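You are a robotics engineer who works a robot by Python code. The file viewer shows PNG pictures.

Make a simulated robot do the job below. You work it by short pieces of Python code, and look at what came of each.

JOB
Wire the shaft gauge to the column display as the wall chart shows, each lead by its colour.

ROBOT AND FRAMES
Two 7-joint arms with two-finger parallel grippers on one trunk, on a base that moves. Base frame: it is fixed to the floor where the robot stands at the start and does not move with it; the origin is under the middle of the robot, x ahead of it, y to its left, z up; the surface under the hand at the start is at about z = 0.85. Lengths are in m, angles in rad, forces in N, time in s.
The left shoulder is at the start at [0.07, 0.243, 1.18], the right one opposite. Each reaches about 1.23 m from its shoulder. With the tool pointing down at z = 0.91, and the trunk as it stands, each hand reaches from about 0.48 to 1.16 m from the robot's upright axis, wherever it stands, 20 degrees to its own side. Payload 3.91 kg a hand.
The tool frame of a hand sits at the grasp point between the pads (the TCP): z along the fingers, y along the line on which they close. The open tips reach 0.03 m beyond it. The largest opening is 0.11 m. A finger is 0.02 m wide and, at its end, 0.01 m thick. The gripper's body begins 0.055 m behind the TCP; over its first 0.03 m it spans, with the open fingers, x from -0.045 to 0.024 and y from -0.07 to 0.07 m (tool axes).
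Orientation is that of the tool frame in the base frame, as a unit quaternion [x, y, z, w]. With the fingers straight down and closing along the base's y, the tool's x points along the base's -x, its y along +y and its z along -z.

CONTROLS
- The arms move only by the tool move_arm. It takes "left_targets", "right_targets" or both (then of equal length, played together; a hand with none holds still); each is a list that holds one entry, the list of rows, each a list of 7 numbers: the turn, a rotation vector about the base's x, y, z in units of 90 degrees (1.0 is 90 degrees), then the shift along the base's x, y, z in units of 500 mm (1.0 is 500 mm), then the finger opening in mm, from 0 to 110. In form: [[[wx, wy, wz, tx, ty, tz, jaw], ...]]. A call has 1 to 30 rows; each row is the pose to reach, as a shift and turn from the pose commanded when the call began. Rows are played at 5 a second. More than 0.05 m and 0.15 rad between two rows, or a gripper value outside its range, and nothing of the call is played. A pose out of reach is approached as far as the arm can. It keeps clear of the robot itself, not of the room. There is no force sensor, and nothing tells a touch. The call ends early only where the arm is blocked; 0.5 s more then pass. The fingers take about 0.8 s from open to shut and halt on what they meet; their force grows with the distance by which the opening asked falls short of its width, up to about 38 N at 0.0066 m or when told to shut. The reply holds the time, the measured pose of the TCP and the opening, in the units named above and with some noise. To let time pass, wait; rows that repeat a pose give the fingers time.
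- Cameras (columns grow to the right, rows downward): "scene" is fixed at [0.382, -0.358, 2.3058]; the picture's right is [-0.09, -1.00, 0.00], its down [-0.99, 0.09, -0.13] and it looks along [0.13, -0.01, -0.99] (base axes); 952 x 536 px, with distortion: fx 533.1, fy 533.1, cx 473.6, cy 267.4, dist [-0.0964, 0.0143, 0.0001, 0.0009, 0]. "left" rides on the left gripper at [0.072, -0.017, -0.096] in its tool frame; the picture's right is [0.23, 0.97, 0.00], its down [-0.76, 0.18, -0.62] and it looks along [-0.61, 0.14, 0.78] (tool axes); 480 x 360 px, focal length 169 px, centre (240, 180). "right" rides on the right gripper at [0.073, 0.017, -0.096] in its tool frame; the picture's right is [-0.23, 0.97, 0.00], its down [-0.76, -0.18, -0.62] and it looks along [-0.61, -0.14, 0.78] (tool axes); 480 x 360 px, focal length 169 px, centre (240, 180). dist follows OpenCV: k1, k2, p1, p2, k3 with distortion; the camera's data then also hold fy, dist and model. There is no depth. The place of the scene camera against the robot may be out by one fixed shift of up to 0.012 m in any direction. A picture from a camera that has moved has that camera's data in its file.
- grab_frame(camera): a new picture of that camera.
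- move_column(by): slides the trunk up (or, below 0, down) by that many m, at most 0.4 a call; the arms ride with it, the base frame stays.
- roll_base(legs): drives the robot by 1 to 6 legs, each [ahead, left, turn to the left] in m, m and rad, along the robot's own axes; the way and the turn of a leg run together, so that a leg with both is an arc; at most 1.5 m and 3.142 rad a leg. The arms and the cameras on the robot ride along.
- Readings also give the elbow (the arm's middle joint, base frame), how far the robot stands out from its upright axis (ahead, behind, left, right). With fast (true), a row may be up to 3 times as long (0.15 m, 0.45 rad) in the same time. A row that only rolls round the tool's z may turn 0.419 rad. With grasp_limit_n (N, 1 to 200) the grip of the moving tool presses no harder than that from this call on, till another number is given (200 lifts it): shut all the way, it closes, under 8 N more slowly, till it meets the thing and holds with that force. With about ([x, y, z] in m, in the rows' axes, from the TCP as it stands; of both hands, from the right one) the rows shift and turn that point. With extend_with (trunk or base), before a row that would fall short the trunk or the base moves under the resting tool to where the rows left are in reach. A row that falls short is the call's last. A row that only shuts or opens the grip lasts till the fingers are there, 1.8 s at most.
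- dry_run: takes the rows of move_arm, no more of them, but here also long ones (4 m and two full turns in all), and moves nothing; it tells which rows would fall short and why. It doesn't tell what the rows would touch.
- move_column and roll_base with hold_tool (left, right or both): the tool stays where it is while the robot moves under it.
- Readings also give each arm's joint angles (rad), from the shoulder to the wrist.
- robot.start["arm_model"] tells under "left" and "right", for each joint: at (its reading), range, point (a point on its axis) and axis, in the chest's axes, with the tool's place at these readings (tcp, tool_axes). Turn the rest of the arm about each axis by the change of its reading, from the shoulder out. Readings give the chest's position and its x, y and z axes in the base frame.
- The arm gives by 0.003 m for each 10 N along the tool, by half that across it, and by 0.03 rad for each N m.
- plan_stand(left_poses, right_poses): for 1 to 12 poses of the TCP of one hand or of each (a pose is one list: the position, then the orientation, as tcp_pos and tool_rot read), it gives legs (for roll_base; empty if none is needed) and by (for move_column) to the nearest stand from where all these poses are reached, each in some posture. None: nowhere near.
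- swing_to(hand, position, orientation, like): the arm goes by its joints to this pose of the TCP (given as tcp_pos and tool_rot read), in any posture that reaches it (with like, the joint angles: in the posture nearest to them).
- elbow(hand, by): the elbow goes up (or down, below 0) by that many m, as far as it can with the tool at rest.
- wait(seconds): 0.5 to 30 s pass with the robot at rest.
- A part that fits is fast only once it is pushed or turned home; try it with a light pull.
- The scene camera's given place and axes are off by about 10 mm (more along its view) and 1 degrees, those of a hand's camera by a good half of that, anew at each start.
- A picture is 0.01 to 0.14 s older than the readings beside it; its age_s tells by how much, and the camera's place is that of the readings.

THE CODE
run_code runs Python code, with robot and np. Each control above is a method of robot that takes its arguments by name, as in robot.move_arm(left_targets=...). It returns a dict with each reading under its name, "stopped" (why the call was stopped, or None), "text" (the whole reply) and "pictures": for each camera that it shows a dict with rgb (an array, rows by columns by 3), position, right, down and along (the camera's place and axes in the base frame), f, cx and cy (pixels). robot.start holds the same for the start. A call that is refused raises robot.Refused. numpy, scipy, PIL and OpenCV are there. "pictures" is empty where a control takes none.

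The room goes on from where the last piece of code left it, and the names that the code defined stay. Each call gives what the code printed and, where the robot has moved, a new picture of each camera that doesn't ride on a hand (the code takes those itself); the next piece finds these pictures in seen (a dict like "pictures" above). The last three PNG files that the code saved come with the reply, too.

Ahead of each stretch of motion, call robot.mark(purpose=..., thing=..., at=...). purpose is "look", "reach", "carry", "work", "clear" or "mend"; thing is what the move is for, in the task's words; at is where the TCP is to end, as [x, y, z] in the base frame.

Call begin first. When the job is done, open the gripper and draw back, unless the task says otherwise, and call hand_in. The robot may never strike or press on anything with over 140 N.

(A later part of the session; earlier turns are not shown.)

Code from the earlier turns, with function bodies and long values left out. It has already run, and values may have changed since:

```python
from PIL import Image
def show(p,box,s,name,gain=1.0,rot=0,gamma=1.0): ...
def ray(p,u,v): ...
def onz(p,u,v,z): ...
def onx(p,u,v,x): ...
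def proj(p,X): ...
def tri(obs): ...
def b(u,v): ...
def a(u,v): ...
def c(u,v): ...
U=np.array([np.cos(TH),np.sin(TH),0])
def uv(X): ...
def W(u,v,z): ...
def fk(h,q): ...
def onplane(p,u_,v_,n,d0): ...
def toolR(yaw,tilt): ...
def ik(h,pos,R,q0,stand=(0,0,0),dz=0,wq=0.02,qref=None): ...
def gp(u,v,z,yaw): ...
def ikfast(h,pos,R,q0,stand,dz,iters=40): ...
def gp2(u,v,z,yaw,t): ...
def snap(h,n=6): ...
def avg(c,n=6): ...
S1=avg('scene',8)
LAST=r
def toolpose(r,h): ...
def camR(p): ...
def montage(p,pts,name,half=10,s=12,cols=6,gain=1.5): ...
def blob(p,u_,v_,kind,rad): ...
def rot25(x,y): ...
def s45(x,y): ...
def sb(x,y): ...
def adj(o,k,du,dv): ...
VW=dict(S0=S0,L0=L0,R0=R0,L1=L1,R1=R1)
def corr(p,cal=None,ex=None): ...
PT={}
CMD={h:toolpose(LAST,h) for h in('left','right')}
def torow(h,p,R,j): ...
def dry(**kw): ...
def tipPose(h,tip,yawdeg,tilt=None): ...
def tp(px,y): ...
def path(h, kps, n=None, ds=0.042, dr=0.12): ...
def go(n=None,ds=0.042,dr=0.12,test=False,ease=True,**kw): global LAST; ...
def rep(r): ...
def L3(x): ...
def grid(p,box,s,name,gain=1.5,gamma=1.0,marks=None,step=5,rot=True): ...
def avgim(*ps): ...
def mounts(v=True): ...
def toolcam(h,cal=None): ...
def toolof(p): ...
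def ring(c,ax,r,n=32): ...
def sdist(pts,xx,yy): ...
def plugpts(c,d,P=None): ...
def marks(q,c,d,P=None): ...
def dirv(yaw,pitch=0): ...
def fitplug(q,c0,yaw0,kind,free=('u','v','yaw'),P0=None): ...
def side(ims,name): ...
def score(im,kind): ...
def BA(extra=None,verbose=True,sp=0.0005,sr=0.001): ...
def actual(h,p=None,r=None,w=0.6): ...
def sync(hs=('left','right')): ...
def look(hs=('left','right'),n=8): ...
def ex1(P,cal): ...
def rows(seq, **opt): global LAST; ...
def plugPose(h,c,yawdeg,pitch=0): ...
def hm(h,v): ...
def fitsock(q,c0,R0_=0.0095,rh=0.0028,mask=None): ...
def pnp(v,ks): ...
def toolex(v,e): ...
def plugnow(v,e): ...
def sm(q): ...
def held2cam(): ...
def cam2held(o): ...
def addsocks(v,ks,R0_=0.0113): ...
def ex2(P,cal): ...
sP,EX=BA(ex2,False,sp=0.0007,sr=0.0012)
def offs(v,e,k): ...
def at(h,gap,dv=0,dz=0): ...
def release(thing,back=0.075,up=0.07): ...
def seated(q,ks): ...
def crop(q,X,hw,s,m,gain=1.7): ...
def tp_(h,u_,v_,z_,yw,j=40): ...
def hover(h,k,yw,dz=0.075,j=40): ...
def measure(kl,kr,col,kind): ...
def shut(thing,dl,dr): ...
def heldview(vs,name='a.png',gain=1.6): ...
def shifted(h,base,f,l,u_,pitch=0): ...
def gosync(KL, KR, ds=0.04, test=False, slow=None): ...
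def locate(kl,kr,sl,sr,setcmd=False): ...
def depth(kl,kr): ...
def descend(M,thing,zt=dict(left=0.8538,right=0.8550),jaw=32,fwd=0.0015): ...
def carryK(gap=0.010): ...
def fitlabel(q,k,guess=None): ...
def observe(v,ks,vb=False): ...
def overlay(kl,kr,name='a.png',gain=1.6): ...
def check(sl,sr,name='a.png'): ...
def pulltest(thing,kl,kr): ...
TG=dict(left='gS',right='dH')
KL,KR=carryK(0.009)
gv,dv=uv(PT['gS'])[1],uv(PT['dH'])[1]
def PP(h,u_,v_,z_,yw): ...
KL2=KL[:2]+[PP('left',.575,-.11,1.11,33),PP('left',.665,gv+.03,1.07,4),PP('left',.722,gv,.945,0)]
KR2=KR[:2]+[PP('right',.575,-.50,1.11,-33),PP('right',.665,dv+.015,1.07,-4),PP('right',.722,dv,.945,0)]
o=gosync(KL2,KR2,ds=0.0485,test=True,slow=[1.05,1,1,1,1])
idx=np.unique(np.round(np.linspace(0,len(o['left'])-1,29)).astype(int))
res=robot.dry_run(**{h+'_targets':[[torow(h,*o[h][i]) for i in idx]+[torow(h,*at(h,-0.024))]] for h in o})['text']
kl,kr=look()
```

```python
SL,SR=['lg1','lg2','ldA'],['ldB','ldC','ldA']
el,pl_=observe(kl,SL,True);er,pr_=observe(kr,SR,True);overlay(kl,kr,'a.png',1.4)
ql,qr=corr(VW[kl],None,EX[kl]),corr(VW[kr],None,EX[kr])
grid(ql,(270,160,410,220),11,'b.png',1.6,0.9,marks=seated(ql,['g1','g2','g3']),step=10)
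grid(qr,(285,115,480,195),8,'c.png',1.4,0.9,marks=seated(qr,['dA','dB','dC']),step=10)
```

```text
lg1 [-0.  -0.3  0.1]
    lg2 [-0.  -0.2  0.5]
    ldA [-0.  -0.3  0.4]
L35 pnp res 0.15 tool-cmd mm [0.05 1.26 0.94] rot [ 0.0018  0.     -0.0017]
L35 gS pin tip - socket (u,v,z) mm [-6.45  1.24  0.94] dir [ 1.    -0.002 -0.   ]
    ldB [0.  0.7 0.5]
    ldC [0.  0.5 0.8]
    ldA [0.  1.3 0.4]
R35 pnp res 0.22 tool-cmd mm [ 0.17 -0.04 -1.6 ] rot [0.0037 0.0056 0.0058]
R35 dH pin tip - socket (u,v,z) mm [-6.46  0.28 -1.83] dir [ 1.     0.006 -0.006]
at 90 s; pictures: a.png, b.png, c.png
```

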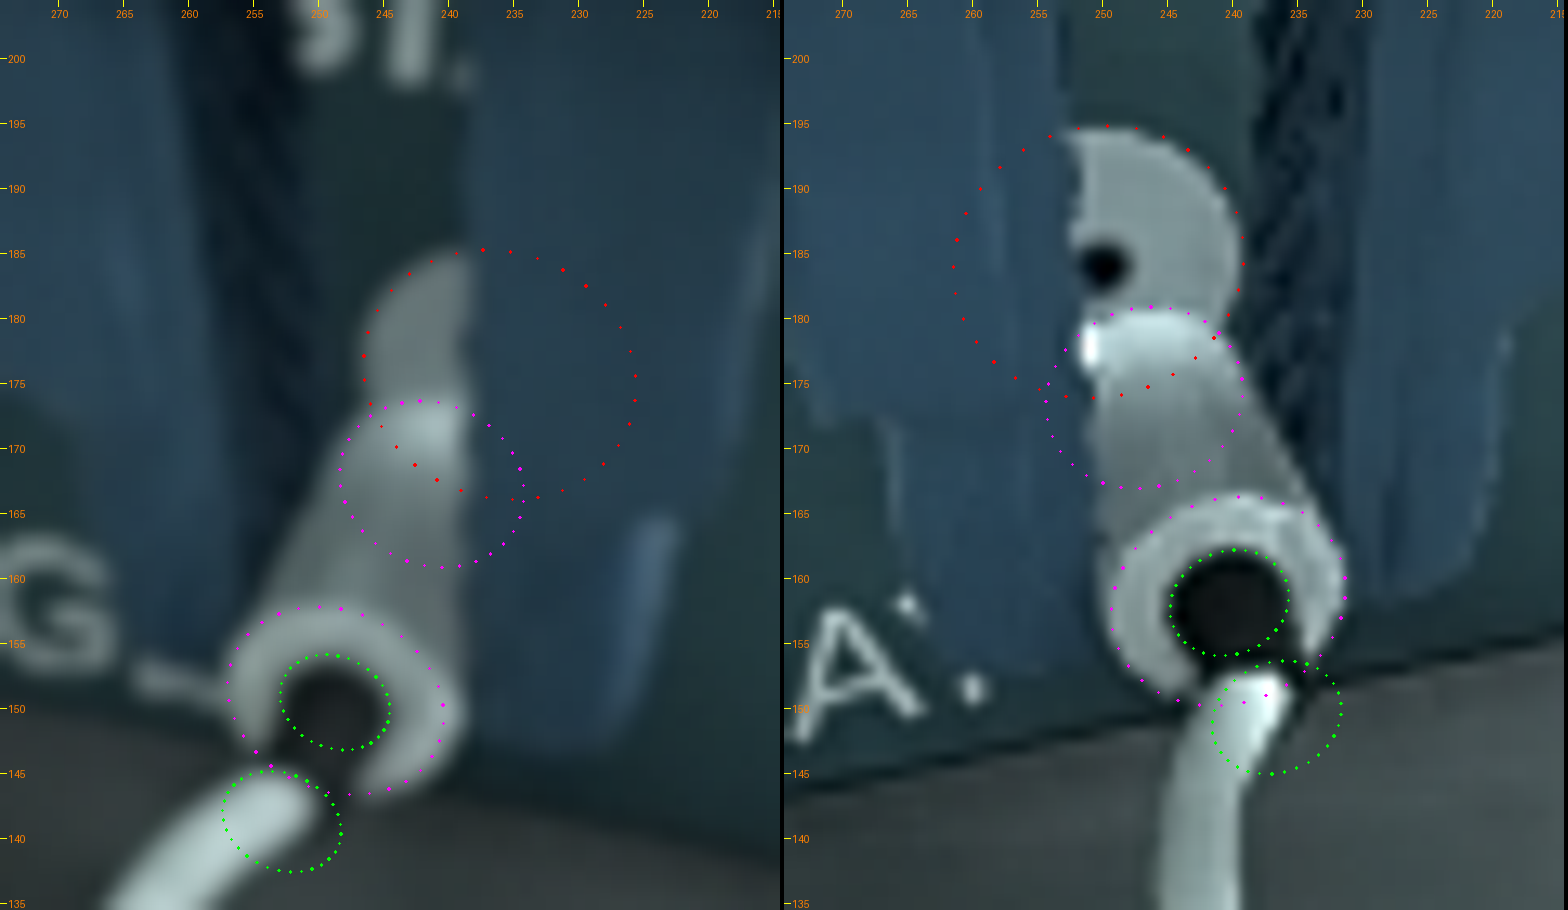

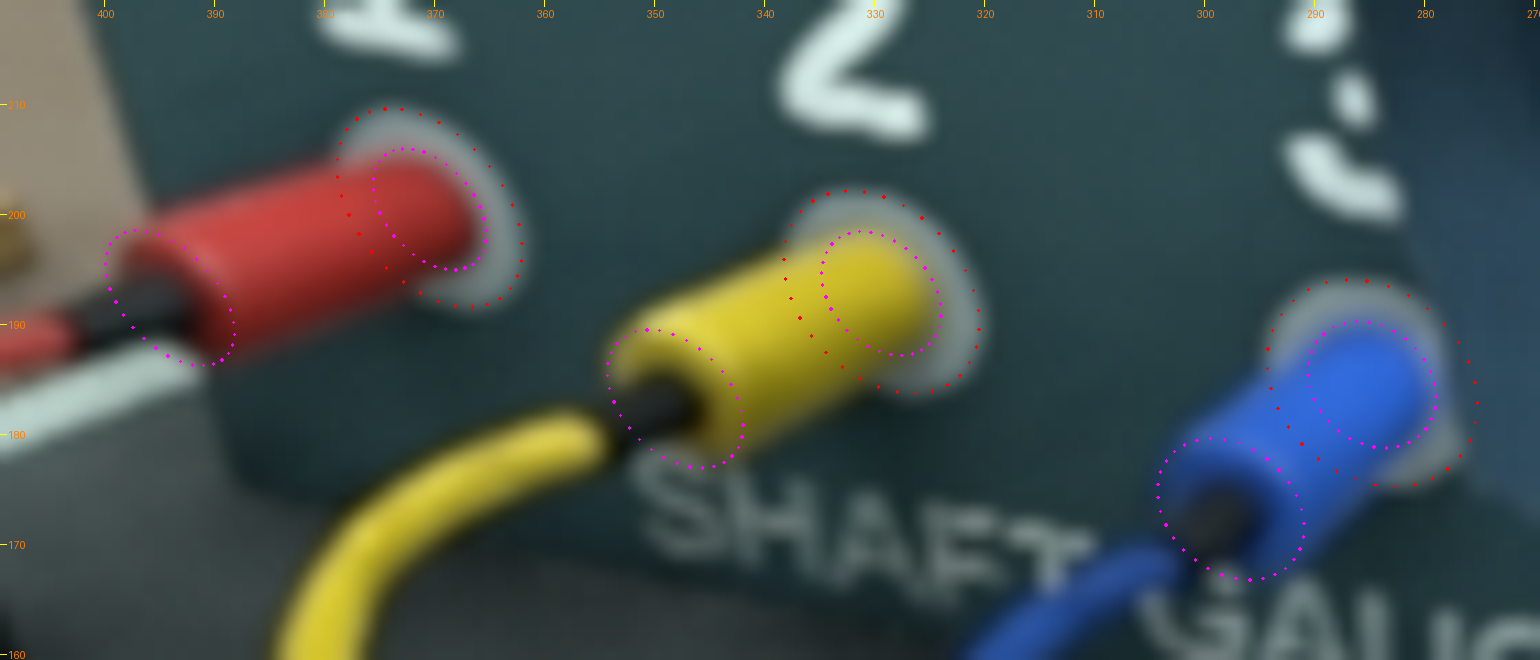

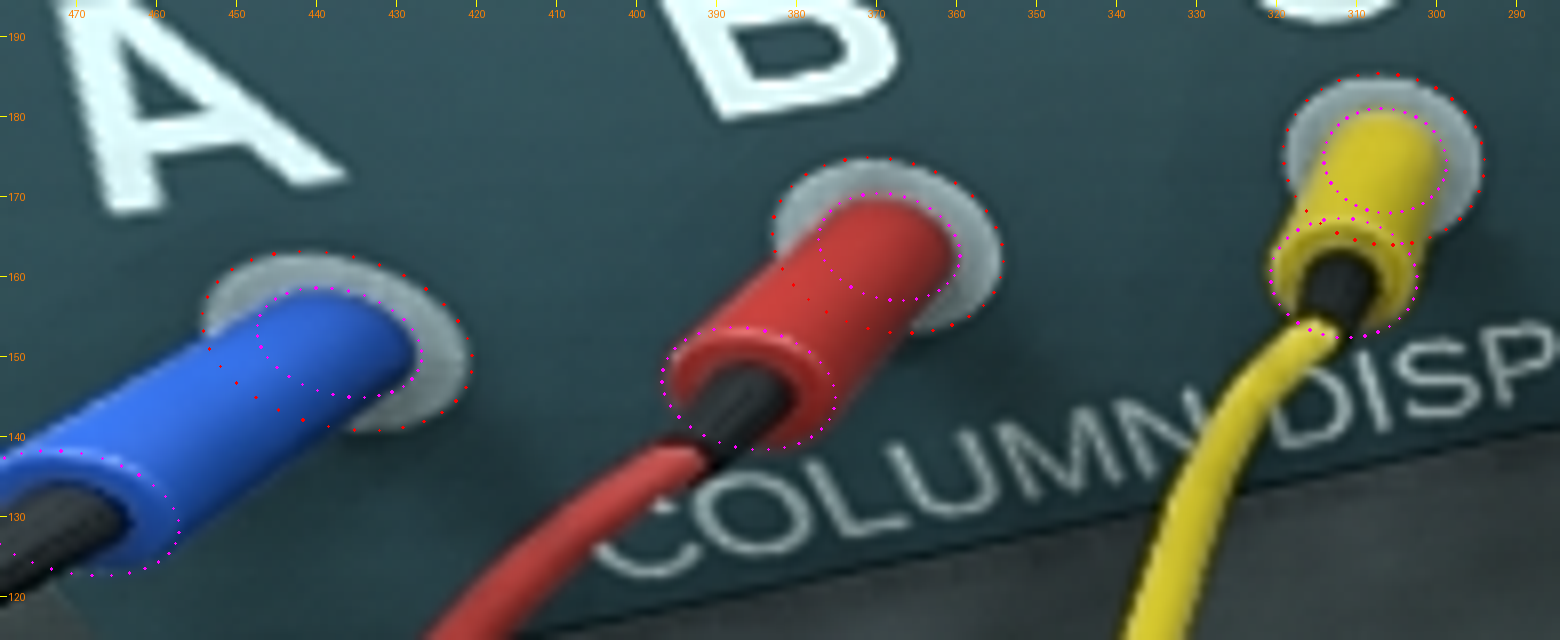

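```python
CMD['left'],CMD['right']=pl_,pr_
robot.mark(purpose='work',thing='white lead',at=L3(at('right',-0.014)[0]))
r=rows({h:[at(h,g) for g in(0.004,0.002)] for h in TG})
kl,kr=look();el,pl_=observe(kl,SL);er,pr_=observe(kr,SR);overlay(kl,kr,'a.png',1.4)
```

```text
left tcp(uvz) [ 0.7496 -0.4213  0.9211] err mm [ 0.  -0.4  0.8] rot [ 0.002  0.002 -0.001] jaw 0.012 q [1.255, -0.094, -1.759, 0.827, 0.991, -1.019, 1.171] elb [ 0.36 -0.04  1.27]
right tcp(uvz) [ 0.7503 -0.7459  0.9191] err mm [ 0.3 -2.5  1.3] rot [-0.004 -0.004 -0.003] jaw 0.0123 q [1.356, 0.853, -1.92, 1.141, 1.391, -0.583, 0.475] elb [ 0.22 -0.83  1.35]
clock 90.7 chest z 1.4402
L36 cam-derived tcp [ 0.7483 -0.4205  0.9205] vs cmd mm [-1.3  0.4  0.2] [ 0.0044  0.0004 -0.0027]
R36 cam-derived tcp [ 0.751  -0.7446  0.9193] vs cmd mm [ 0.9 -1.2  1.5] [-0.0049 -0.0036 -0.0029]
L36 pnp res 0.13 tool-cmd mm [-0.92 -0.02 -0.04] rot [ 0.0017  0.0013 -0.0019]
L36 gS pin tip - socket (u,v,z) mm [-2.95 -0.05 -0.09] dir [ 1.    -0.002 -0.001]
R36 pnp res 0.25 tool-cmd mm [-0.07 -0.09  0.93] rot [-0.0023 -0.0041 -0.0029]
R36 dH pin tip - socket (u,v,z) mm [-1.98 -0.26  1.09] dir [ 1.    -0.003  0.004]
at 91 s; pictures: scene, a.png
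```

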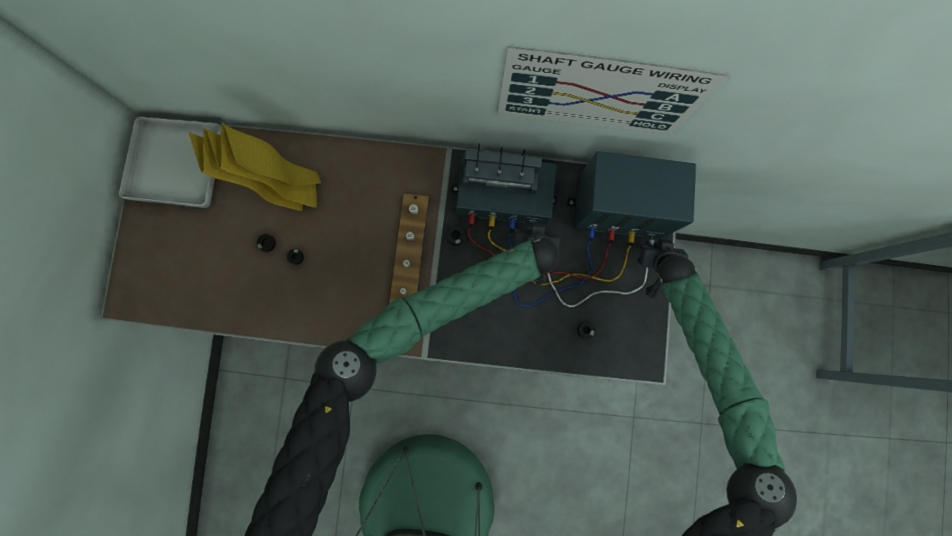

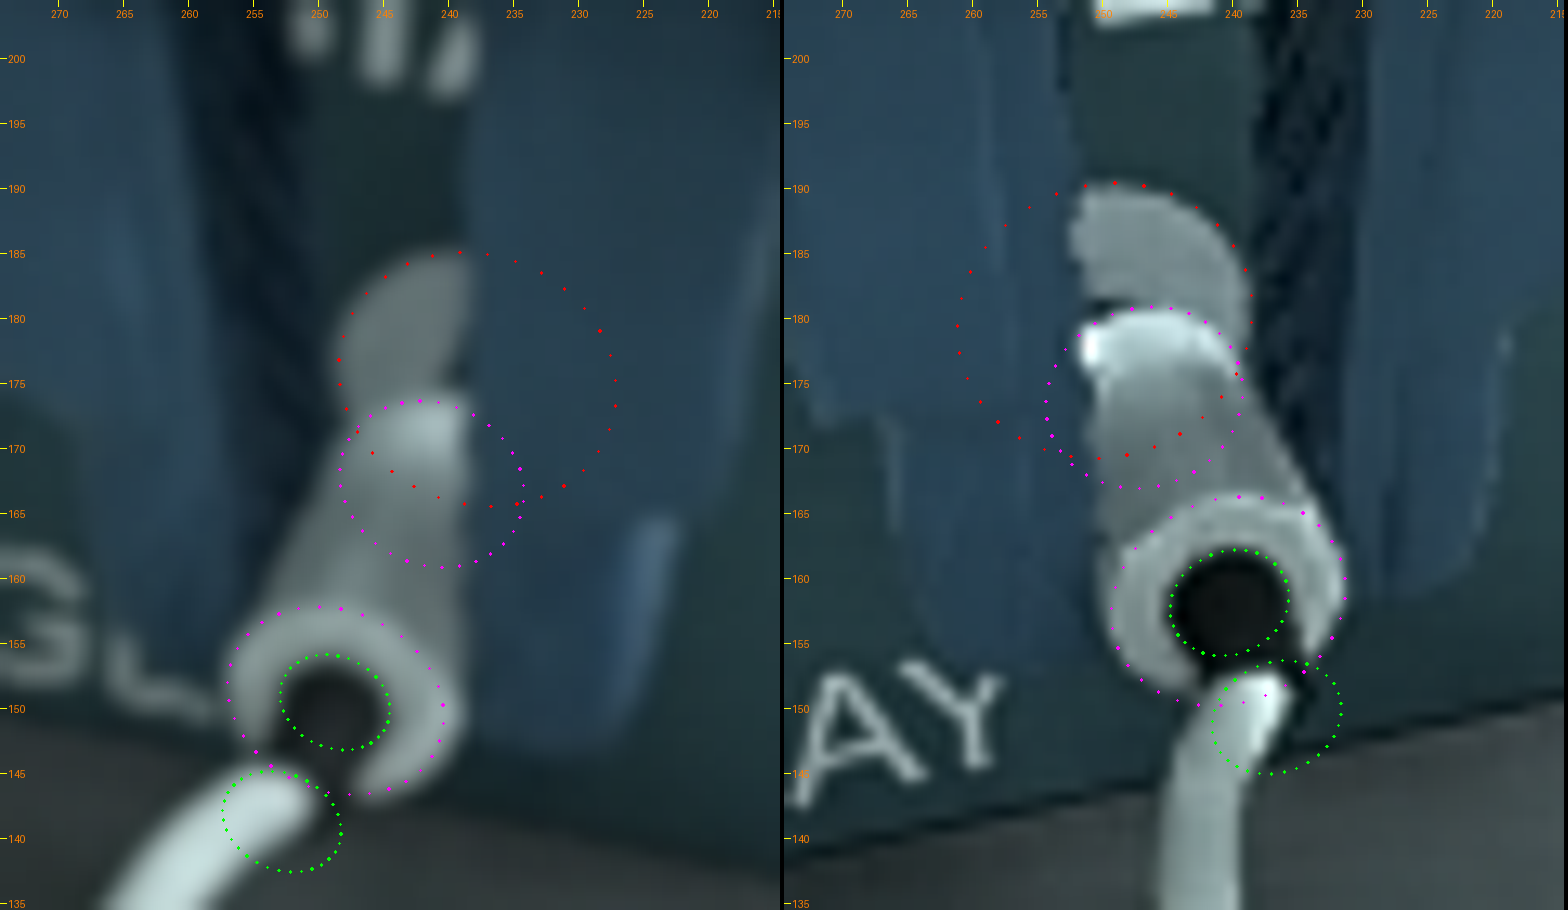

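```python
r=rows(dict(left=[at('left',0.0005)],right=[at('right',0.0008,0.0002,-0.001)]))
kl,kr=look();el,pl_=observe(kl,SL);er,pr_=observe(kr,SR)
if max(np.abs(el[1:]).max(),np.abs(er[1:]).max())<0.0007:
    r=rows(dict(left=[at('left',g) for g in(-0.0015,-0.0035,-0.006)],right=[at('right',g,0.0002,-0.001) for g in(-0.0015,-0.0035,-0.006)]))
    kl,kr=look();el,pl_=observe(kl,SL);er,pr_=observe(kr,SR)
overlay(kl,kr,'a.png',1.4)
```

```text
left tcp(uvz) [ 0.7505 -0.4214  0.9207] err mm [-0.6 -0.5  0.4] rot [ 0.003  0.002 -0.003] jaw 0.012 q [1.253, -0.098, -1.758, 0.819, 0.993, -1.018, 1.164] elb [ 0.36 -0.05  1.27]
right tcp(uvz) [ 0.7514 -0.7461  0.9184] err mm [ 0.2 -2.9  1.6] rot [-0.002 -0.004 -0.003] jaw 0.0123 q [1.354, 0.85, -1.916, 1.134, 1.396, -0.583, 0.468] elb [ 0.22 -0.83  1.35]
clock 91.3 chest z 1.4402
L37 cam-derived tcp [ 0.7506 -0.4221  0.9207] vs cmd mm [-0.5 -1.2  0.4] [ 0.0039  0.0003 -0.0028]
R37 cam-derived tcp [ 0.7523 -0.7448  0.9185] vs cmd mm [ 1.1 -1.6  1.7] [-0.0039 -0.0032 -0.0025]
L37 pnp res 0.15 tool-cmd mm [-0.87 -0.66 -0.44] rot [ 0.0021  0.0016 -0.0014]
L37 gS pin tip - socket (u,v,z) mm [-1.41 -0.66 -0.51] dir [ 1.    -0.001 -0.002]
R37 pnp res 0.31 tool-cmd mm [-0.43 -0.94  0.45] rot [ 0.0007 -0.0031 -0.0024]
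R37 dH pin tip - socket (u,v,z) mm [-1.16 -0.82 -0.42] dir [ 1.    -0.002  0.003]
at 91 s; pictures: scene, a.png
```

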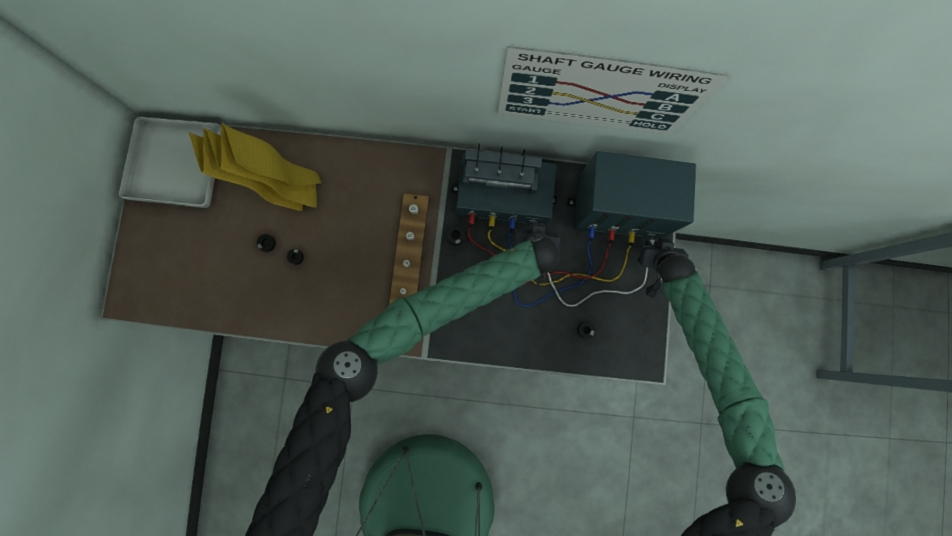

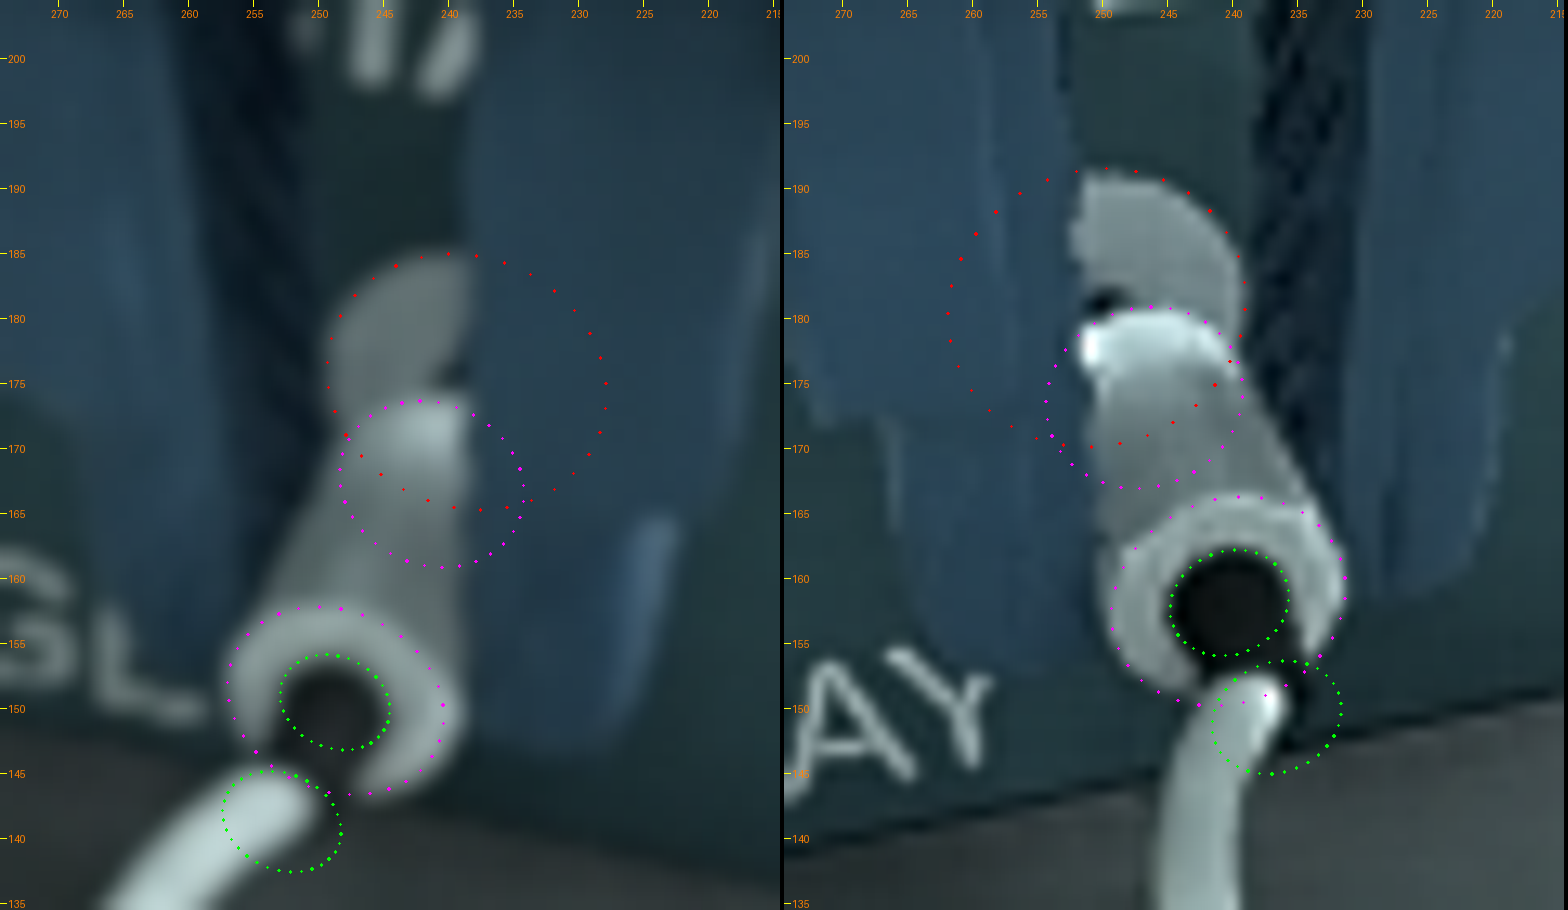

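```python
DL=(0.0005,0.0003);DR=(0.0007,-0.00085)
r=rows(dict(left=[at('left',g,*DL) for g in(0,-0.0015,-0.0035,-0.006)],right=[at('right',g,*DR) for g in(0,-0.0015,-0.0035,-0.006)]))
kl,kr=look();el,pl_=observe(kl,SL);er,pr_=observe(kr,SR);overlay(kl,kr,'a.png',1.4)
```

```text
left tcp(uvz) [ 0.7576 -0.4201  0.9205] err mm [ 0.   0.3 -0.1] rot [0.006 0.002 0.002] jaw 0.012 q [1.25, -0.112, -1.749, 0.78, 1.002, -1.014, 1.14] elb [ 0.36 -0.06  1.26]
right tcp(uvz) [ 0.7587 -0.7453  0.92  ] err mm [ 0.7 -2.6  3. ] rot [-0.006 -0.003 -0.003] jaw 0.0123 q [1.349, 0.834, -1.908, 1.108, 1.414, -0.588, 0.447] elb [ 0.22 -0.82  1.34]
clock 92.5 chest z 1.4392
L38 cam-derived tcp [ 0.7578 -0.4217  0.9209] vs cmd mm [ 0.2 -1.4  0.2] [0.0055 0.0022 0.0002]
R38 cam-derived tcp [ 0.7575 -0.7442  0.9188] vs cmd mm [-0.6 -1.5  1.9] [-0.0041 -0.0007 -0.0035]
L38 pnp res 0.21 tool-cmd mm [-0.91 -0.56 -0.61] rot [0.004  0.004  0.0021]
L38 gS pin tip - socket (u,v,z) mm [ 4.98  0.13 -0.47] dir [ 1.     0.002 -0.004]
R38 pnp res 1.68 tool-cmd mm [-4.53 -2.3   1.61] rot [ 0.0092 -0.0008 -0.0003]
R38 dH pin tip - socket (u,v,z) mm [ 1.49 -1.39  0.79] dir [ 1.    -0.     0.001]
at 92 s; pictures: scene, a.png
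```

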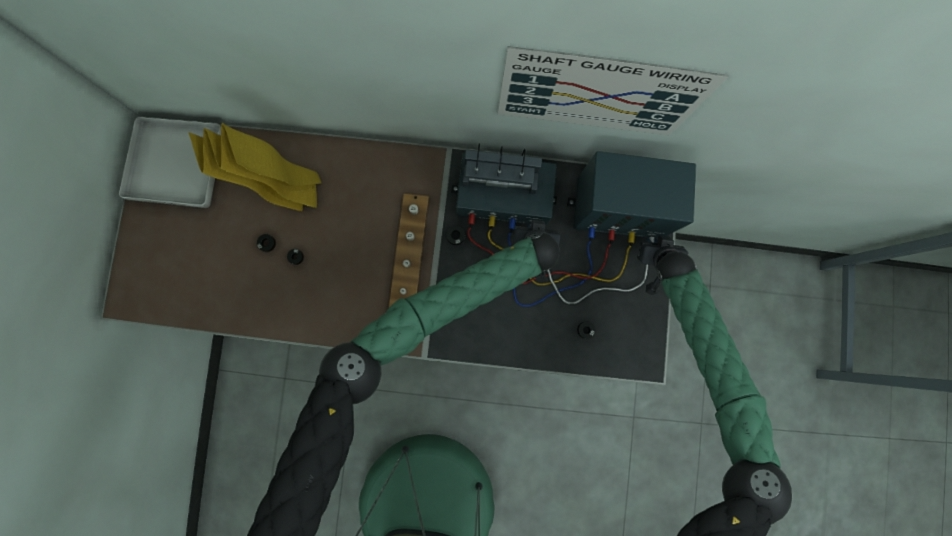

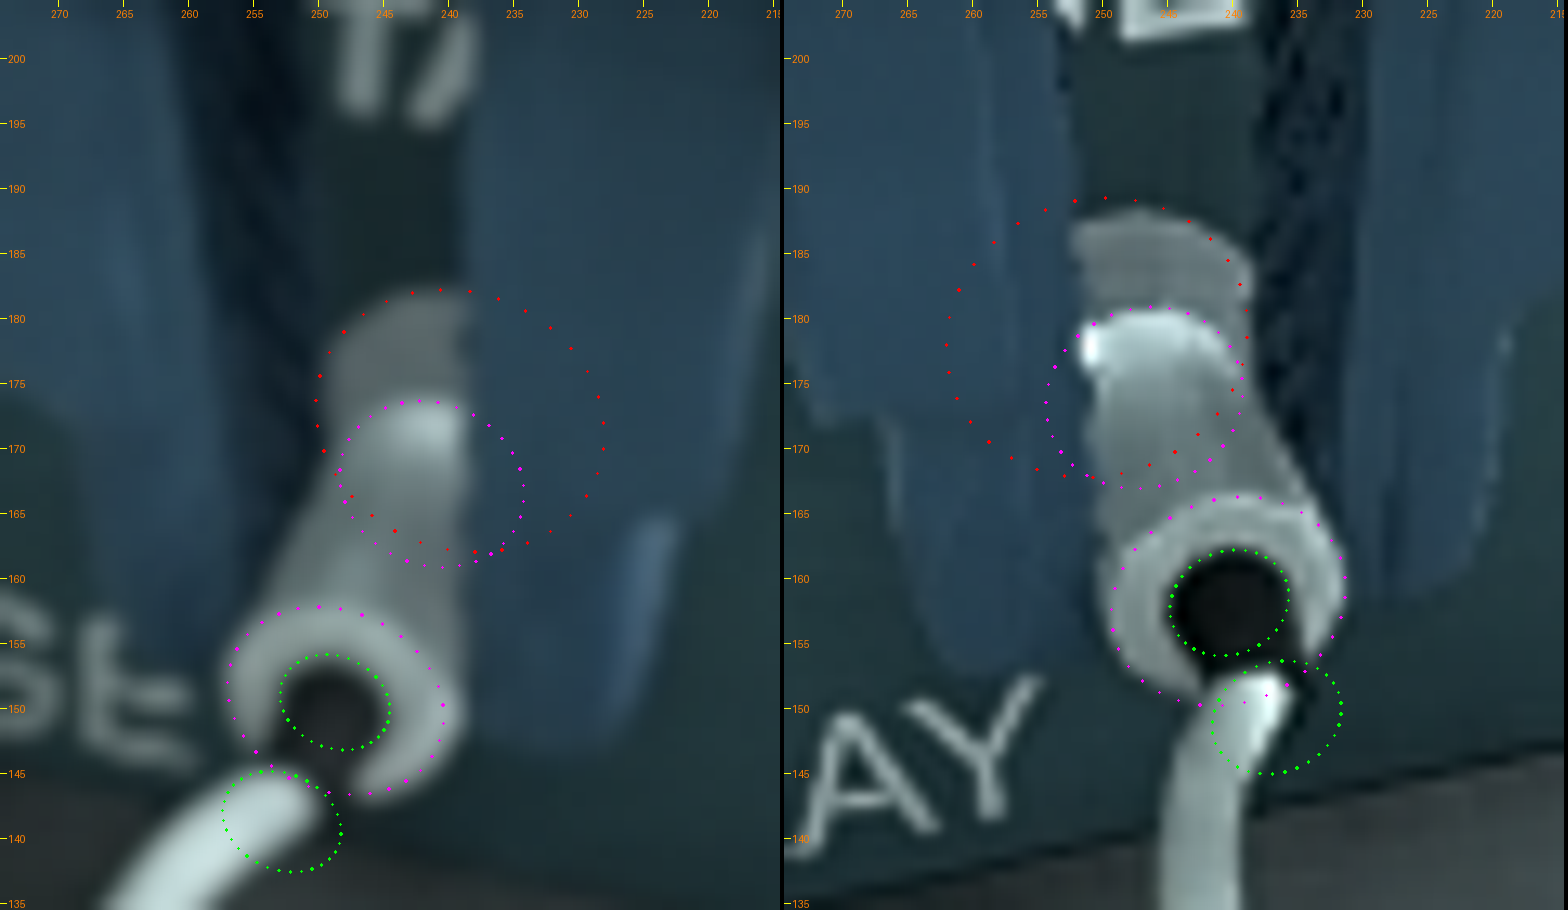

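```python
SR=['ldB','ldC'];er,pr_=observe(kr,SR,True)
if er[0]>0.0035:
    r=rows(dict(left=[at('left',g,*DL) for g in(-0.009,-0.012,-0.0145,-0.017,-0.019,-0.0205)],right=[at('right',g,*DR) for g in(-0.009,-0.012,-0.0145,-0.017,-0.019,-0.0205)]))
    kl,kr=look();el,pl_=observe(kl,SL,True);er,pr_=observe(kr,SR,True)
overlay(kl,kr,'a.png',1.6)
```

```text
ldB [ 0.  -1.2  0.6]
    ldC [ 0. -1.  1.]
R38 pnp res 0.25 tool-cmd mm [-1.2  -0.75  1.14] rot [-0.0023 -0.0011 -0.0034]
R38 dH pin tip - socket (u,v,z) mm [ 4.82 -0.24  0.33] dir [ 1.    -0.003  0.001]
left tcp(uvz) [ 0.7678 -0.422   0.9208] err mm [-4.2 -1.6  0.2] rot [0.009 0.012 0.002] jaw 0.012 q [1.241, -0.143, -1.731, 0.7, 1.025, -1.004, 1.077] elb [ 0.35 -0.07  1.26]
right tcp(uvz) [ 0.7653 -0.7449  0.9193] err mm [-7.2 -2.2  2.3] rot [-0.002  0.005 -0.   ] jaw 0.0123 q [1.337, 0.812, -1.888, 1.061, 1.456, -0.604, 0.393] elb [ 0.23 -0.81  1.34]
clock 94.0 chest z 1.4405
L39 cam-derived tcp [ 0.7678 -0.4212  0.9202] vs cmd mm [-4.3 -0.8 -0.4] [0.007  0.0121 0.0005]
R39 cam-derived tcp [ 0.7659 -0.7436  0.9199] vs cmd mm [-6.6 -0.9  2.9] [ 0.0001  0.0095 -0.0004]
    lg1 [-0.  -1.1 -0.1]
    lg2 [-0.  -0.8  0.5]
    ldA [-0.  -0.1  0.1]
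L39 pnp res 0.31 tool-cmd mm [-4.69 -0.54 -0.41] rot [0.0047 0.0134 0.0016]
L39 gS pin tip - socket (u,v,z) mm [15.46  0.15 -0.64] dir [ 1.     0.002 -0.013]
    ldB [-0.  -0.3  1.5]
    ldC [0.  0.1 1.8]
R39 pnp res 0.18 tool-cmd mm [-7.55 -1.21  1.55] rot [-0.0011  0.0102 -0.0005]
R39 dH pin tip - socket (u,v,z) mm [12.71 -0.56  0.29] dir [ 1.    -0.001 -0.01 ]
at 94 s; pictures: scene, a.png
```

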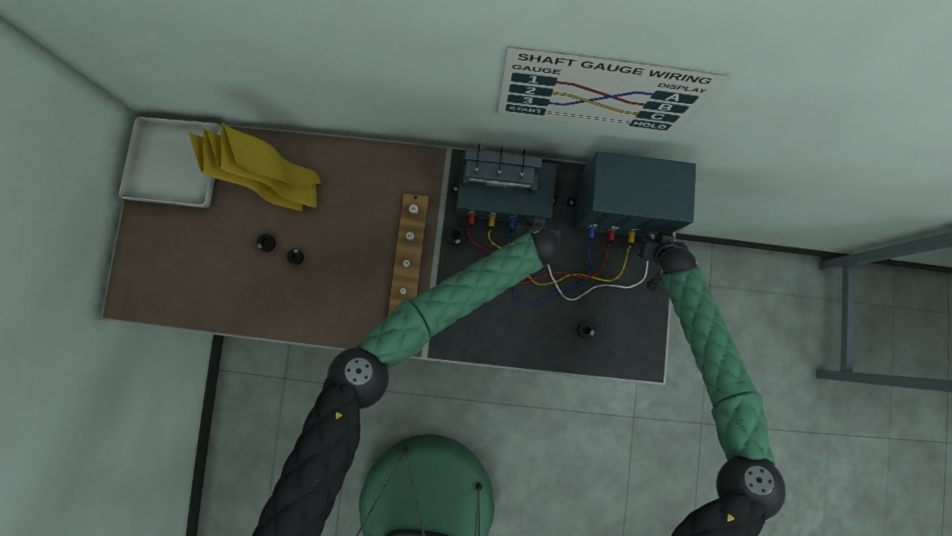

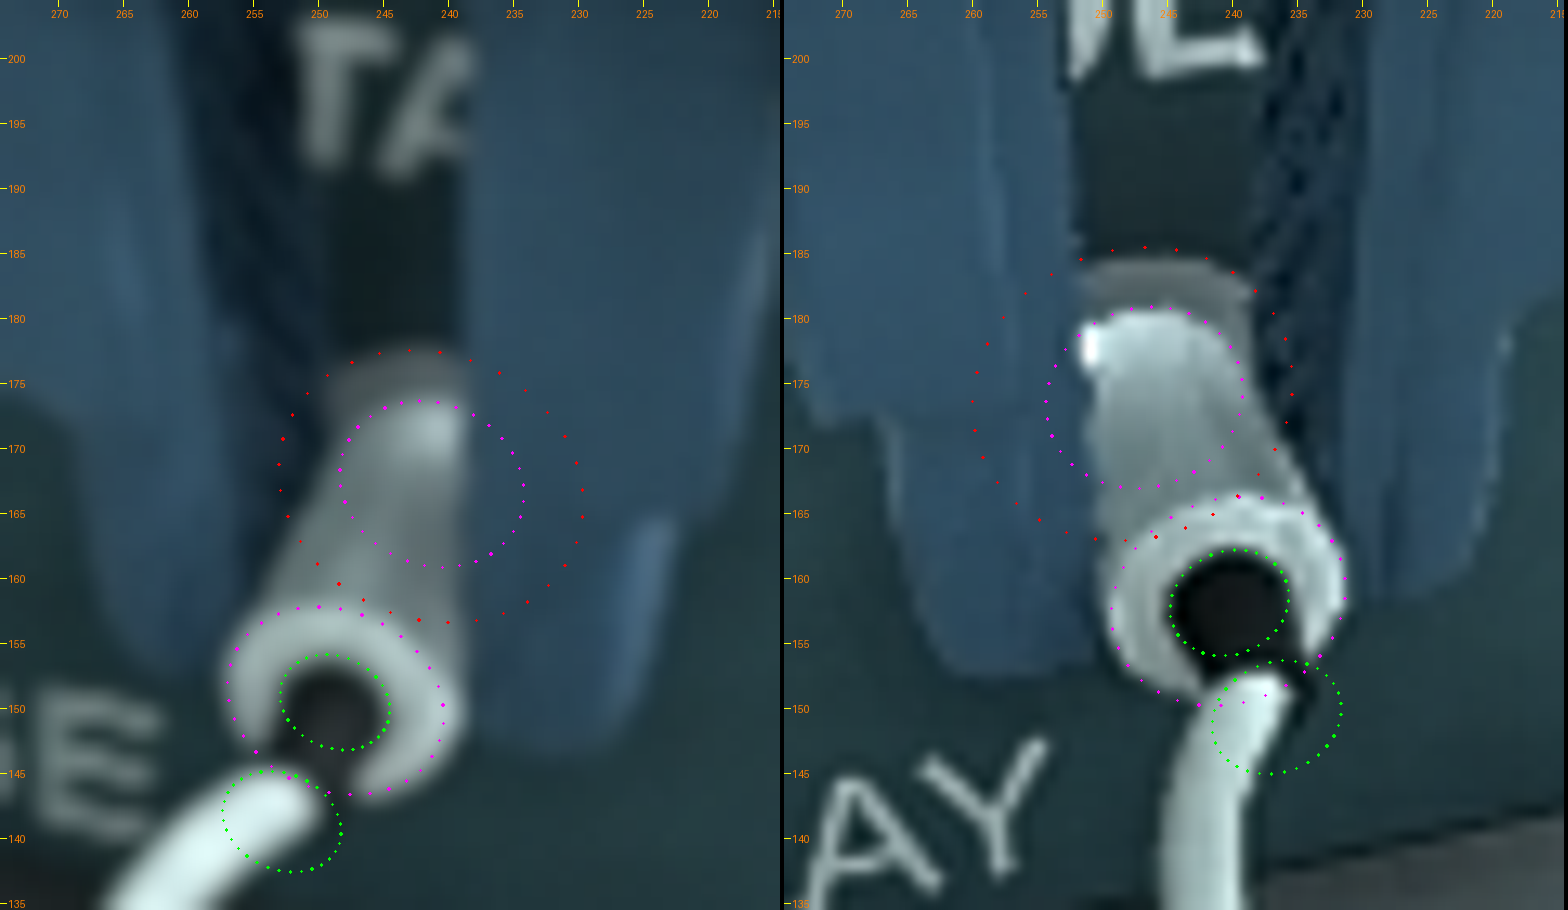

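```python
dA_=depth(kl,kr)
r=rows(dict(left=[at('left',-0.023,*DL)],right=[at('right',-0.022,*DR)]))
kl,kr=check(SL,SR,'a.png');dB_=depth(kl,kr);print(dA_,dB_)
if all(abs(dB_[h]-dA_[h])<0.0006 for h in TG):
    robot.mark(purpose='work',thing='white lead',at=L3(at('right',-0.012)[0]))
    r=rows(dict(left=[at('left',g,*DL) for g in(-0.0185,-0.0142)],right=[at('right',g,*DR) for g in(-0.0165,-0.0118)]))
    kl,kr=check(SL,SR,'b.png');print(depth(kl,kr))
```

```text
left tcp(uvz) [ 0.768  -0.4221  0.921 ] err mm [-6.5 -1.7  0.4] rot [0.012 0.018 0.   ] jaw 0.012 q [1.237, -0.154, -1.724, 0.674, 1.035, -1.005, 1.056] elb [ 0.35 -0.08  1.26]
right tcp(uvz) [ 0.7654 -0.7448  0.9194] err mm [-8.6 -2.1  2.4] rot [-0.002  0.011  0.001] jaw 0.0123 q [1.333, 0.805, -1.885, 1.047, 1.468, -0.609, 0.377] elb [ 0.24 -0.81  1.33]
clock 94.6 chest z 1.4396
L40 cam-derived tcp [ 0.7684 -0.4224  0.9213] vs cmd mm [-6.2 -2.   0.7] [0.0126 0.017  0.0011]
R40 cam-derived tcp [ 0.7663 -0.7436  0.9199] vs cmd mm [-7.8 -0.9  3. ] [0.0003 0.013  0.    ]
L40 pnp res 0.3 tool-cmd mm [-7.02 -0.83 -0.19] rot [0.0084 0.0199 0.0028]
L40 gS pin tip - socket (u,v,z) mm [15.46  0.   -0.68] dir [ 1.     0.003 -0.02 ]
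R40 pnp res 0.21 tool-cmd mm [-8.83 -1.21  1.64] rot [-0.0014  0.0136 -0.0001]
R40 dH pin tip - socket (u,v,z) mm [12.86 -0.54  0.25] dir [ 1.    -0.    -0.014]
{'left': 0.015463508023323844, 'right': 0.012710330756848555} {'left': 0.015463294524214015, 'right': 0.012855414642203834}
left tcp(uvz) [ 0.7676 -0.4218  0.9205] err mm [ 1.8 -1.4 -0.1] rot [ 0.002  0.002 -0.001] jaw 0.012 q [1.244, -0.126, -1.733, 0.74, 1.004, -1.004, 1.105] elb [ 0.35 -0.06  1.26]
right tcp(uvz) [ 0.7651 -0.7448  0.9189] err mm [ 1.3 -2.1  1.9] rot [-0.003 -0.001  0.001] jaw 0.0123 q [1.34, 0.826, -1.89, 1.087, 1.422, -0.593, 0.426] elb [ 0.23 -0.81  1.34]
clock 95.4 chest z 1.4409
L41 cam-derived tcp [ 0.767  -0.4209  0.9217] vs cmd mm [ 1.2 -0.6  1.1] [ 0.0024  0.0009 -0.0009]
R41 cam-derived tcp [ 0.7659 -0.7439  0.9194] vs cmd mm [ 2.1 -1.2  2.4] [-0.0035 -0.0044 -0.0021]
L41 pnp res 0.28 tool-cmd mm [ 1.37 -0.43 -0.73] rot [ 0.0024  0.0023 -0.0003]
L41 gS pin tip - socket (u,v,z) mm [15.51  0.12 -0.52] dir [ 1.    -0.    -0.002]
R41 pnp res 0.22 tool-cmd mm [ 0.88 -1.24  1.05] rot [-0.0013 -0.0041 -0.0021]
R41 dH pin tip - socket (u,v,z) mm [12.77 -0.65  0.37] dir [ 1.    -0.002  0.004]
{'left': 0.015514818766609697, 'right': 0.012770569892727254}
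at 95 s; pictures: scene, a.png, b.png
```

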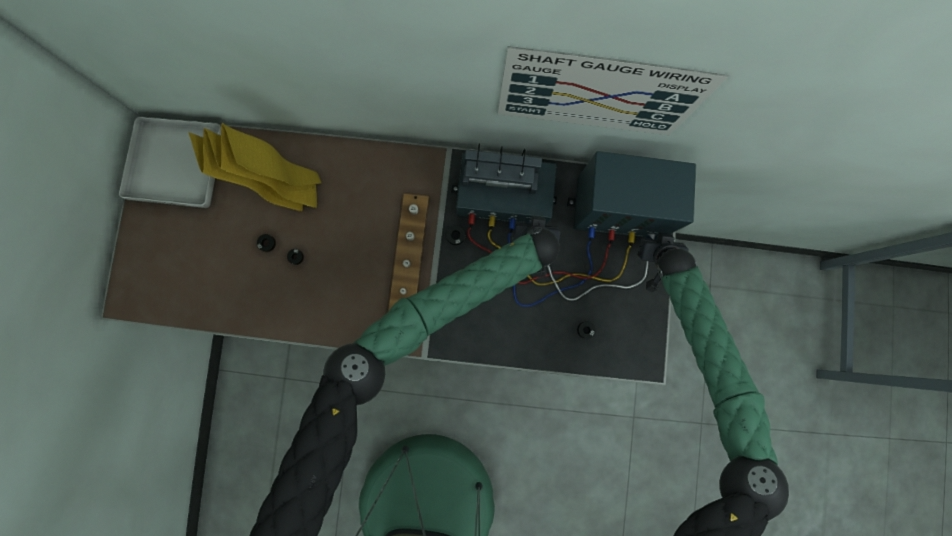

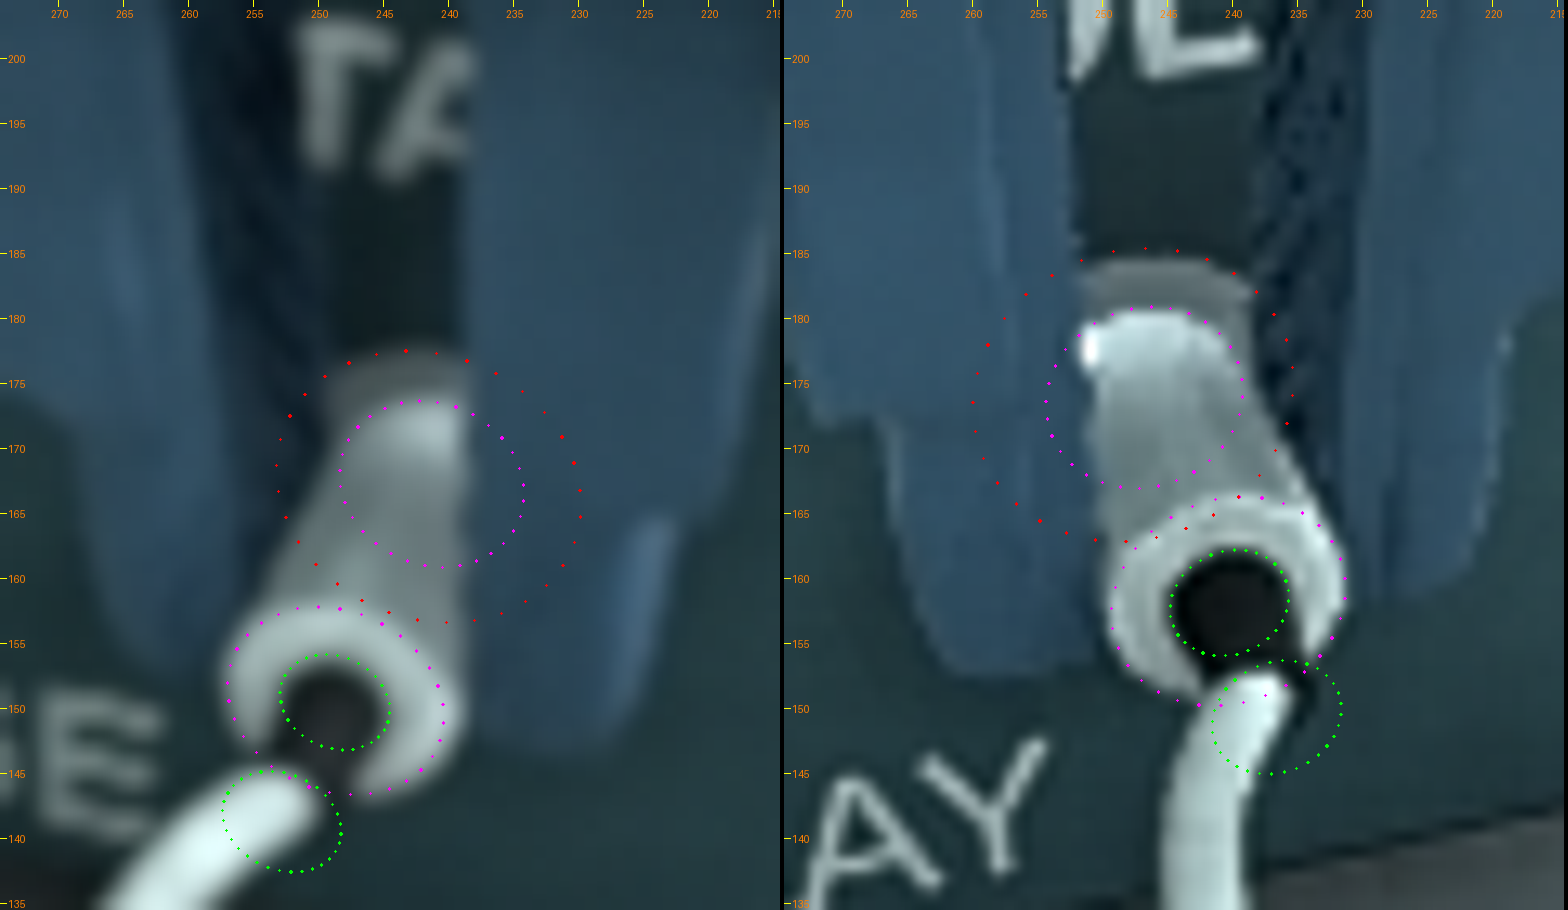

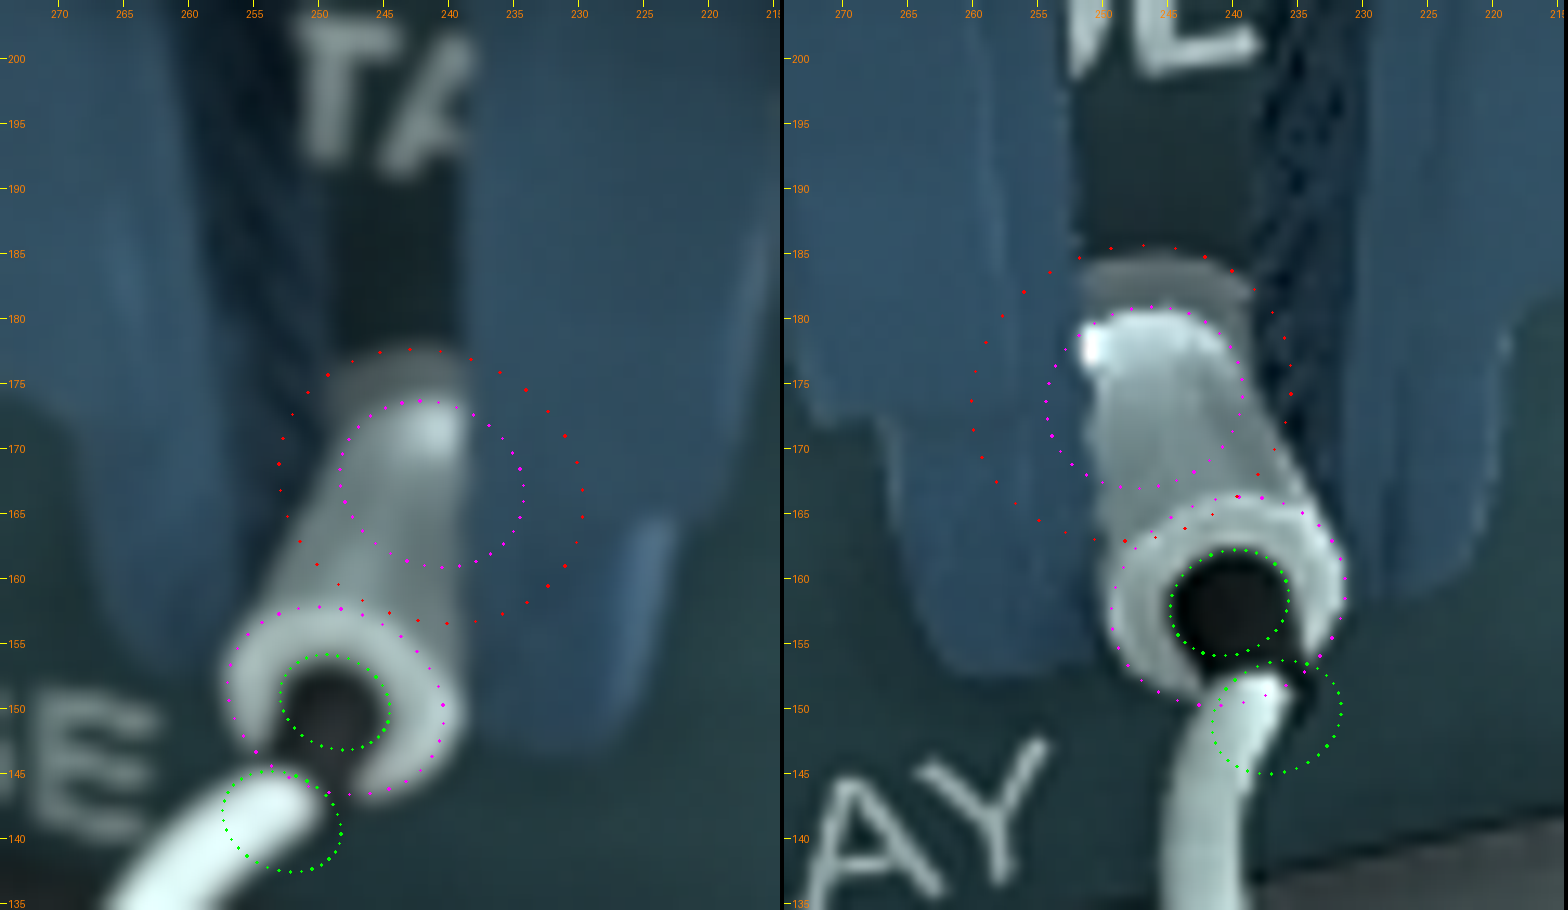

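```python
K={h:[(CMD[h][0]+W(-0.025,0,0.035),CMD[h][1],40),(CMD[h][0]+W(-0.08,0,0.09),CMD[h][1],70),(CMD[h][0]+W(-0.18,0,0.17),CMD[h][1],110)] for h in TG}
robot.mark(purpose='clear',thing='white lead',at=L3(K['right'][-1][0]))
rows({h:[(CMD[h][0]+0.001*U,CMD[h][1],36)]*2 for h in TG})
assert min(LAST['left_gripper_width'],LAST['right_gripper_width'])>0.025
r=go(ds=0.035,**K)
kl,kr=look()
show(VW[kl],(60,0,400,230),4.4,'l.png',1.5,180);show(VW[kr],(150,0,480,230),4.4,'r.png',1.4,180)
SE=avg('scene',8)
A_=Image.fromarray(np.clip(S1['rgb']*1.7,0,255).astype(np.uint8)).crop((90,30,740,400));B_=Image.fromarray(np.clip(SE['rgb']*1.7,0,255).astype(np.uint8)).crop((90,30,740,400))
Mi=Image.new('RGB',(1300,1480));Mi.paste(A_.resize((1300,740),Image.BICUBIC),(0,0));Mi.paste(B_.resize((1300,740),Image.BICUBIC),(0,740));Mi.save('a.png')
```

```text
left tcp(uvz) [ 0.7679 -0.4217  0.9216] err mm [ 1.1 -1.3  1. ] rot [ 0.005  0.004 -0.001] jaw 0.0361 q [1.244, -0.127, -1.731, 0.735, 1.005, -1.005, 1.101] elb [ 0.36 -0.06  1.26]
right tcp(uvz) [ 0.7664 -0.7452  0.9191] err mm [ 1.6 -2.5  2.1] rot [-0.003 -0.003 -0.   ] jaw 0.0355 q [1.339, 0.824, -1.888, 1.084, 1.429, -0.593, 0.419] elb [ 0.23 -0.82  1.34]
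clock 96.2 chest z 1.4403
left tcp(uvz) [ 0.5842 -0.4212  1.0905] err mm [-1.5 -0.8 -0.1] rot [ 0.001 -0.002 -0.008] jaw 0.11 q [1.449, 0.115, -1.735, 1.534, 0.983, -1.346, 1.536] elb [0.39 0.07 1.37]
right tcp(uvz) [ 0.5818 -0.7436  1.0909] err mm [-2.1 -0.9  3.9] rot [-0.007 -0.005 -0.002] jaw 0.1093 q [1.592, 1.25, -1.918, 1.775, 1.164, -0.841, 0.707] elb [ 0.05 -0.94  1.43]
clock 99.1 chest z 1.4376
L42 cam-derived tcp [ 0.5833 -0.4209  1.0914] vs cmd mm [-2.4 -0.6  0.8] [ 0.0017 -0.0032 -0.0058]
R42 cam-derived tcp [ 0.5817 -0.7424  1.0899] vs cmd mm [-2.1  0.3  3. ] [-0.0044 -0.0037 -0.0008]
at 99 s; pictures: scene, l.png, r.png, a.png
```

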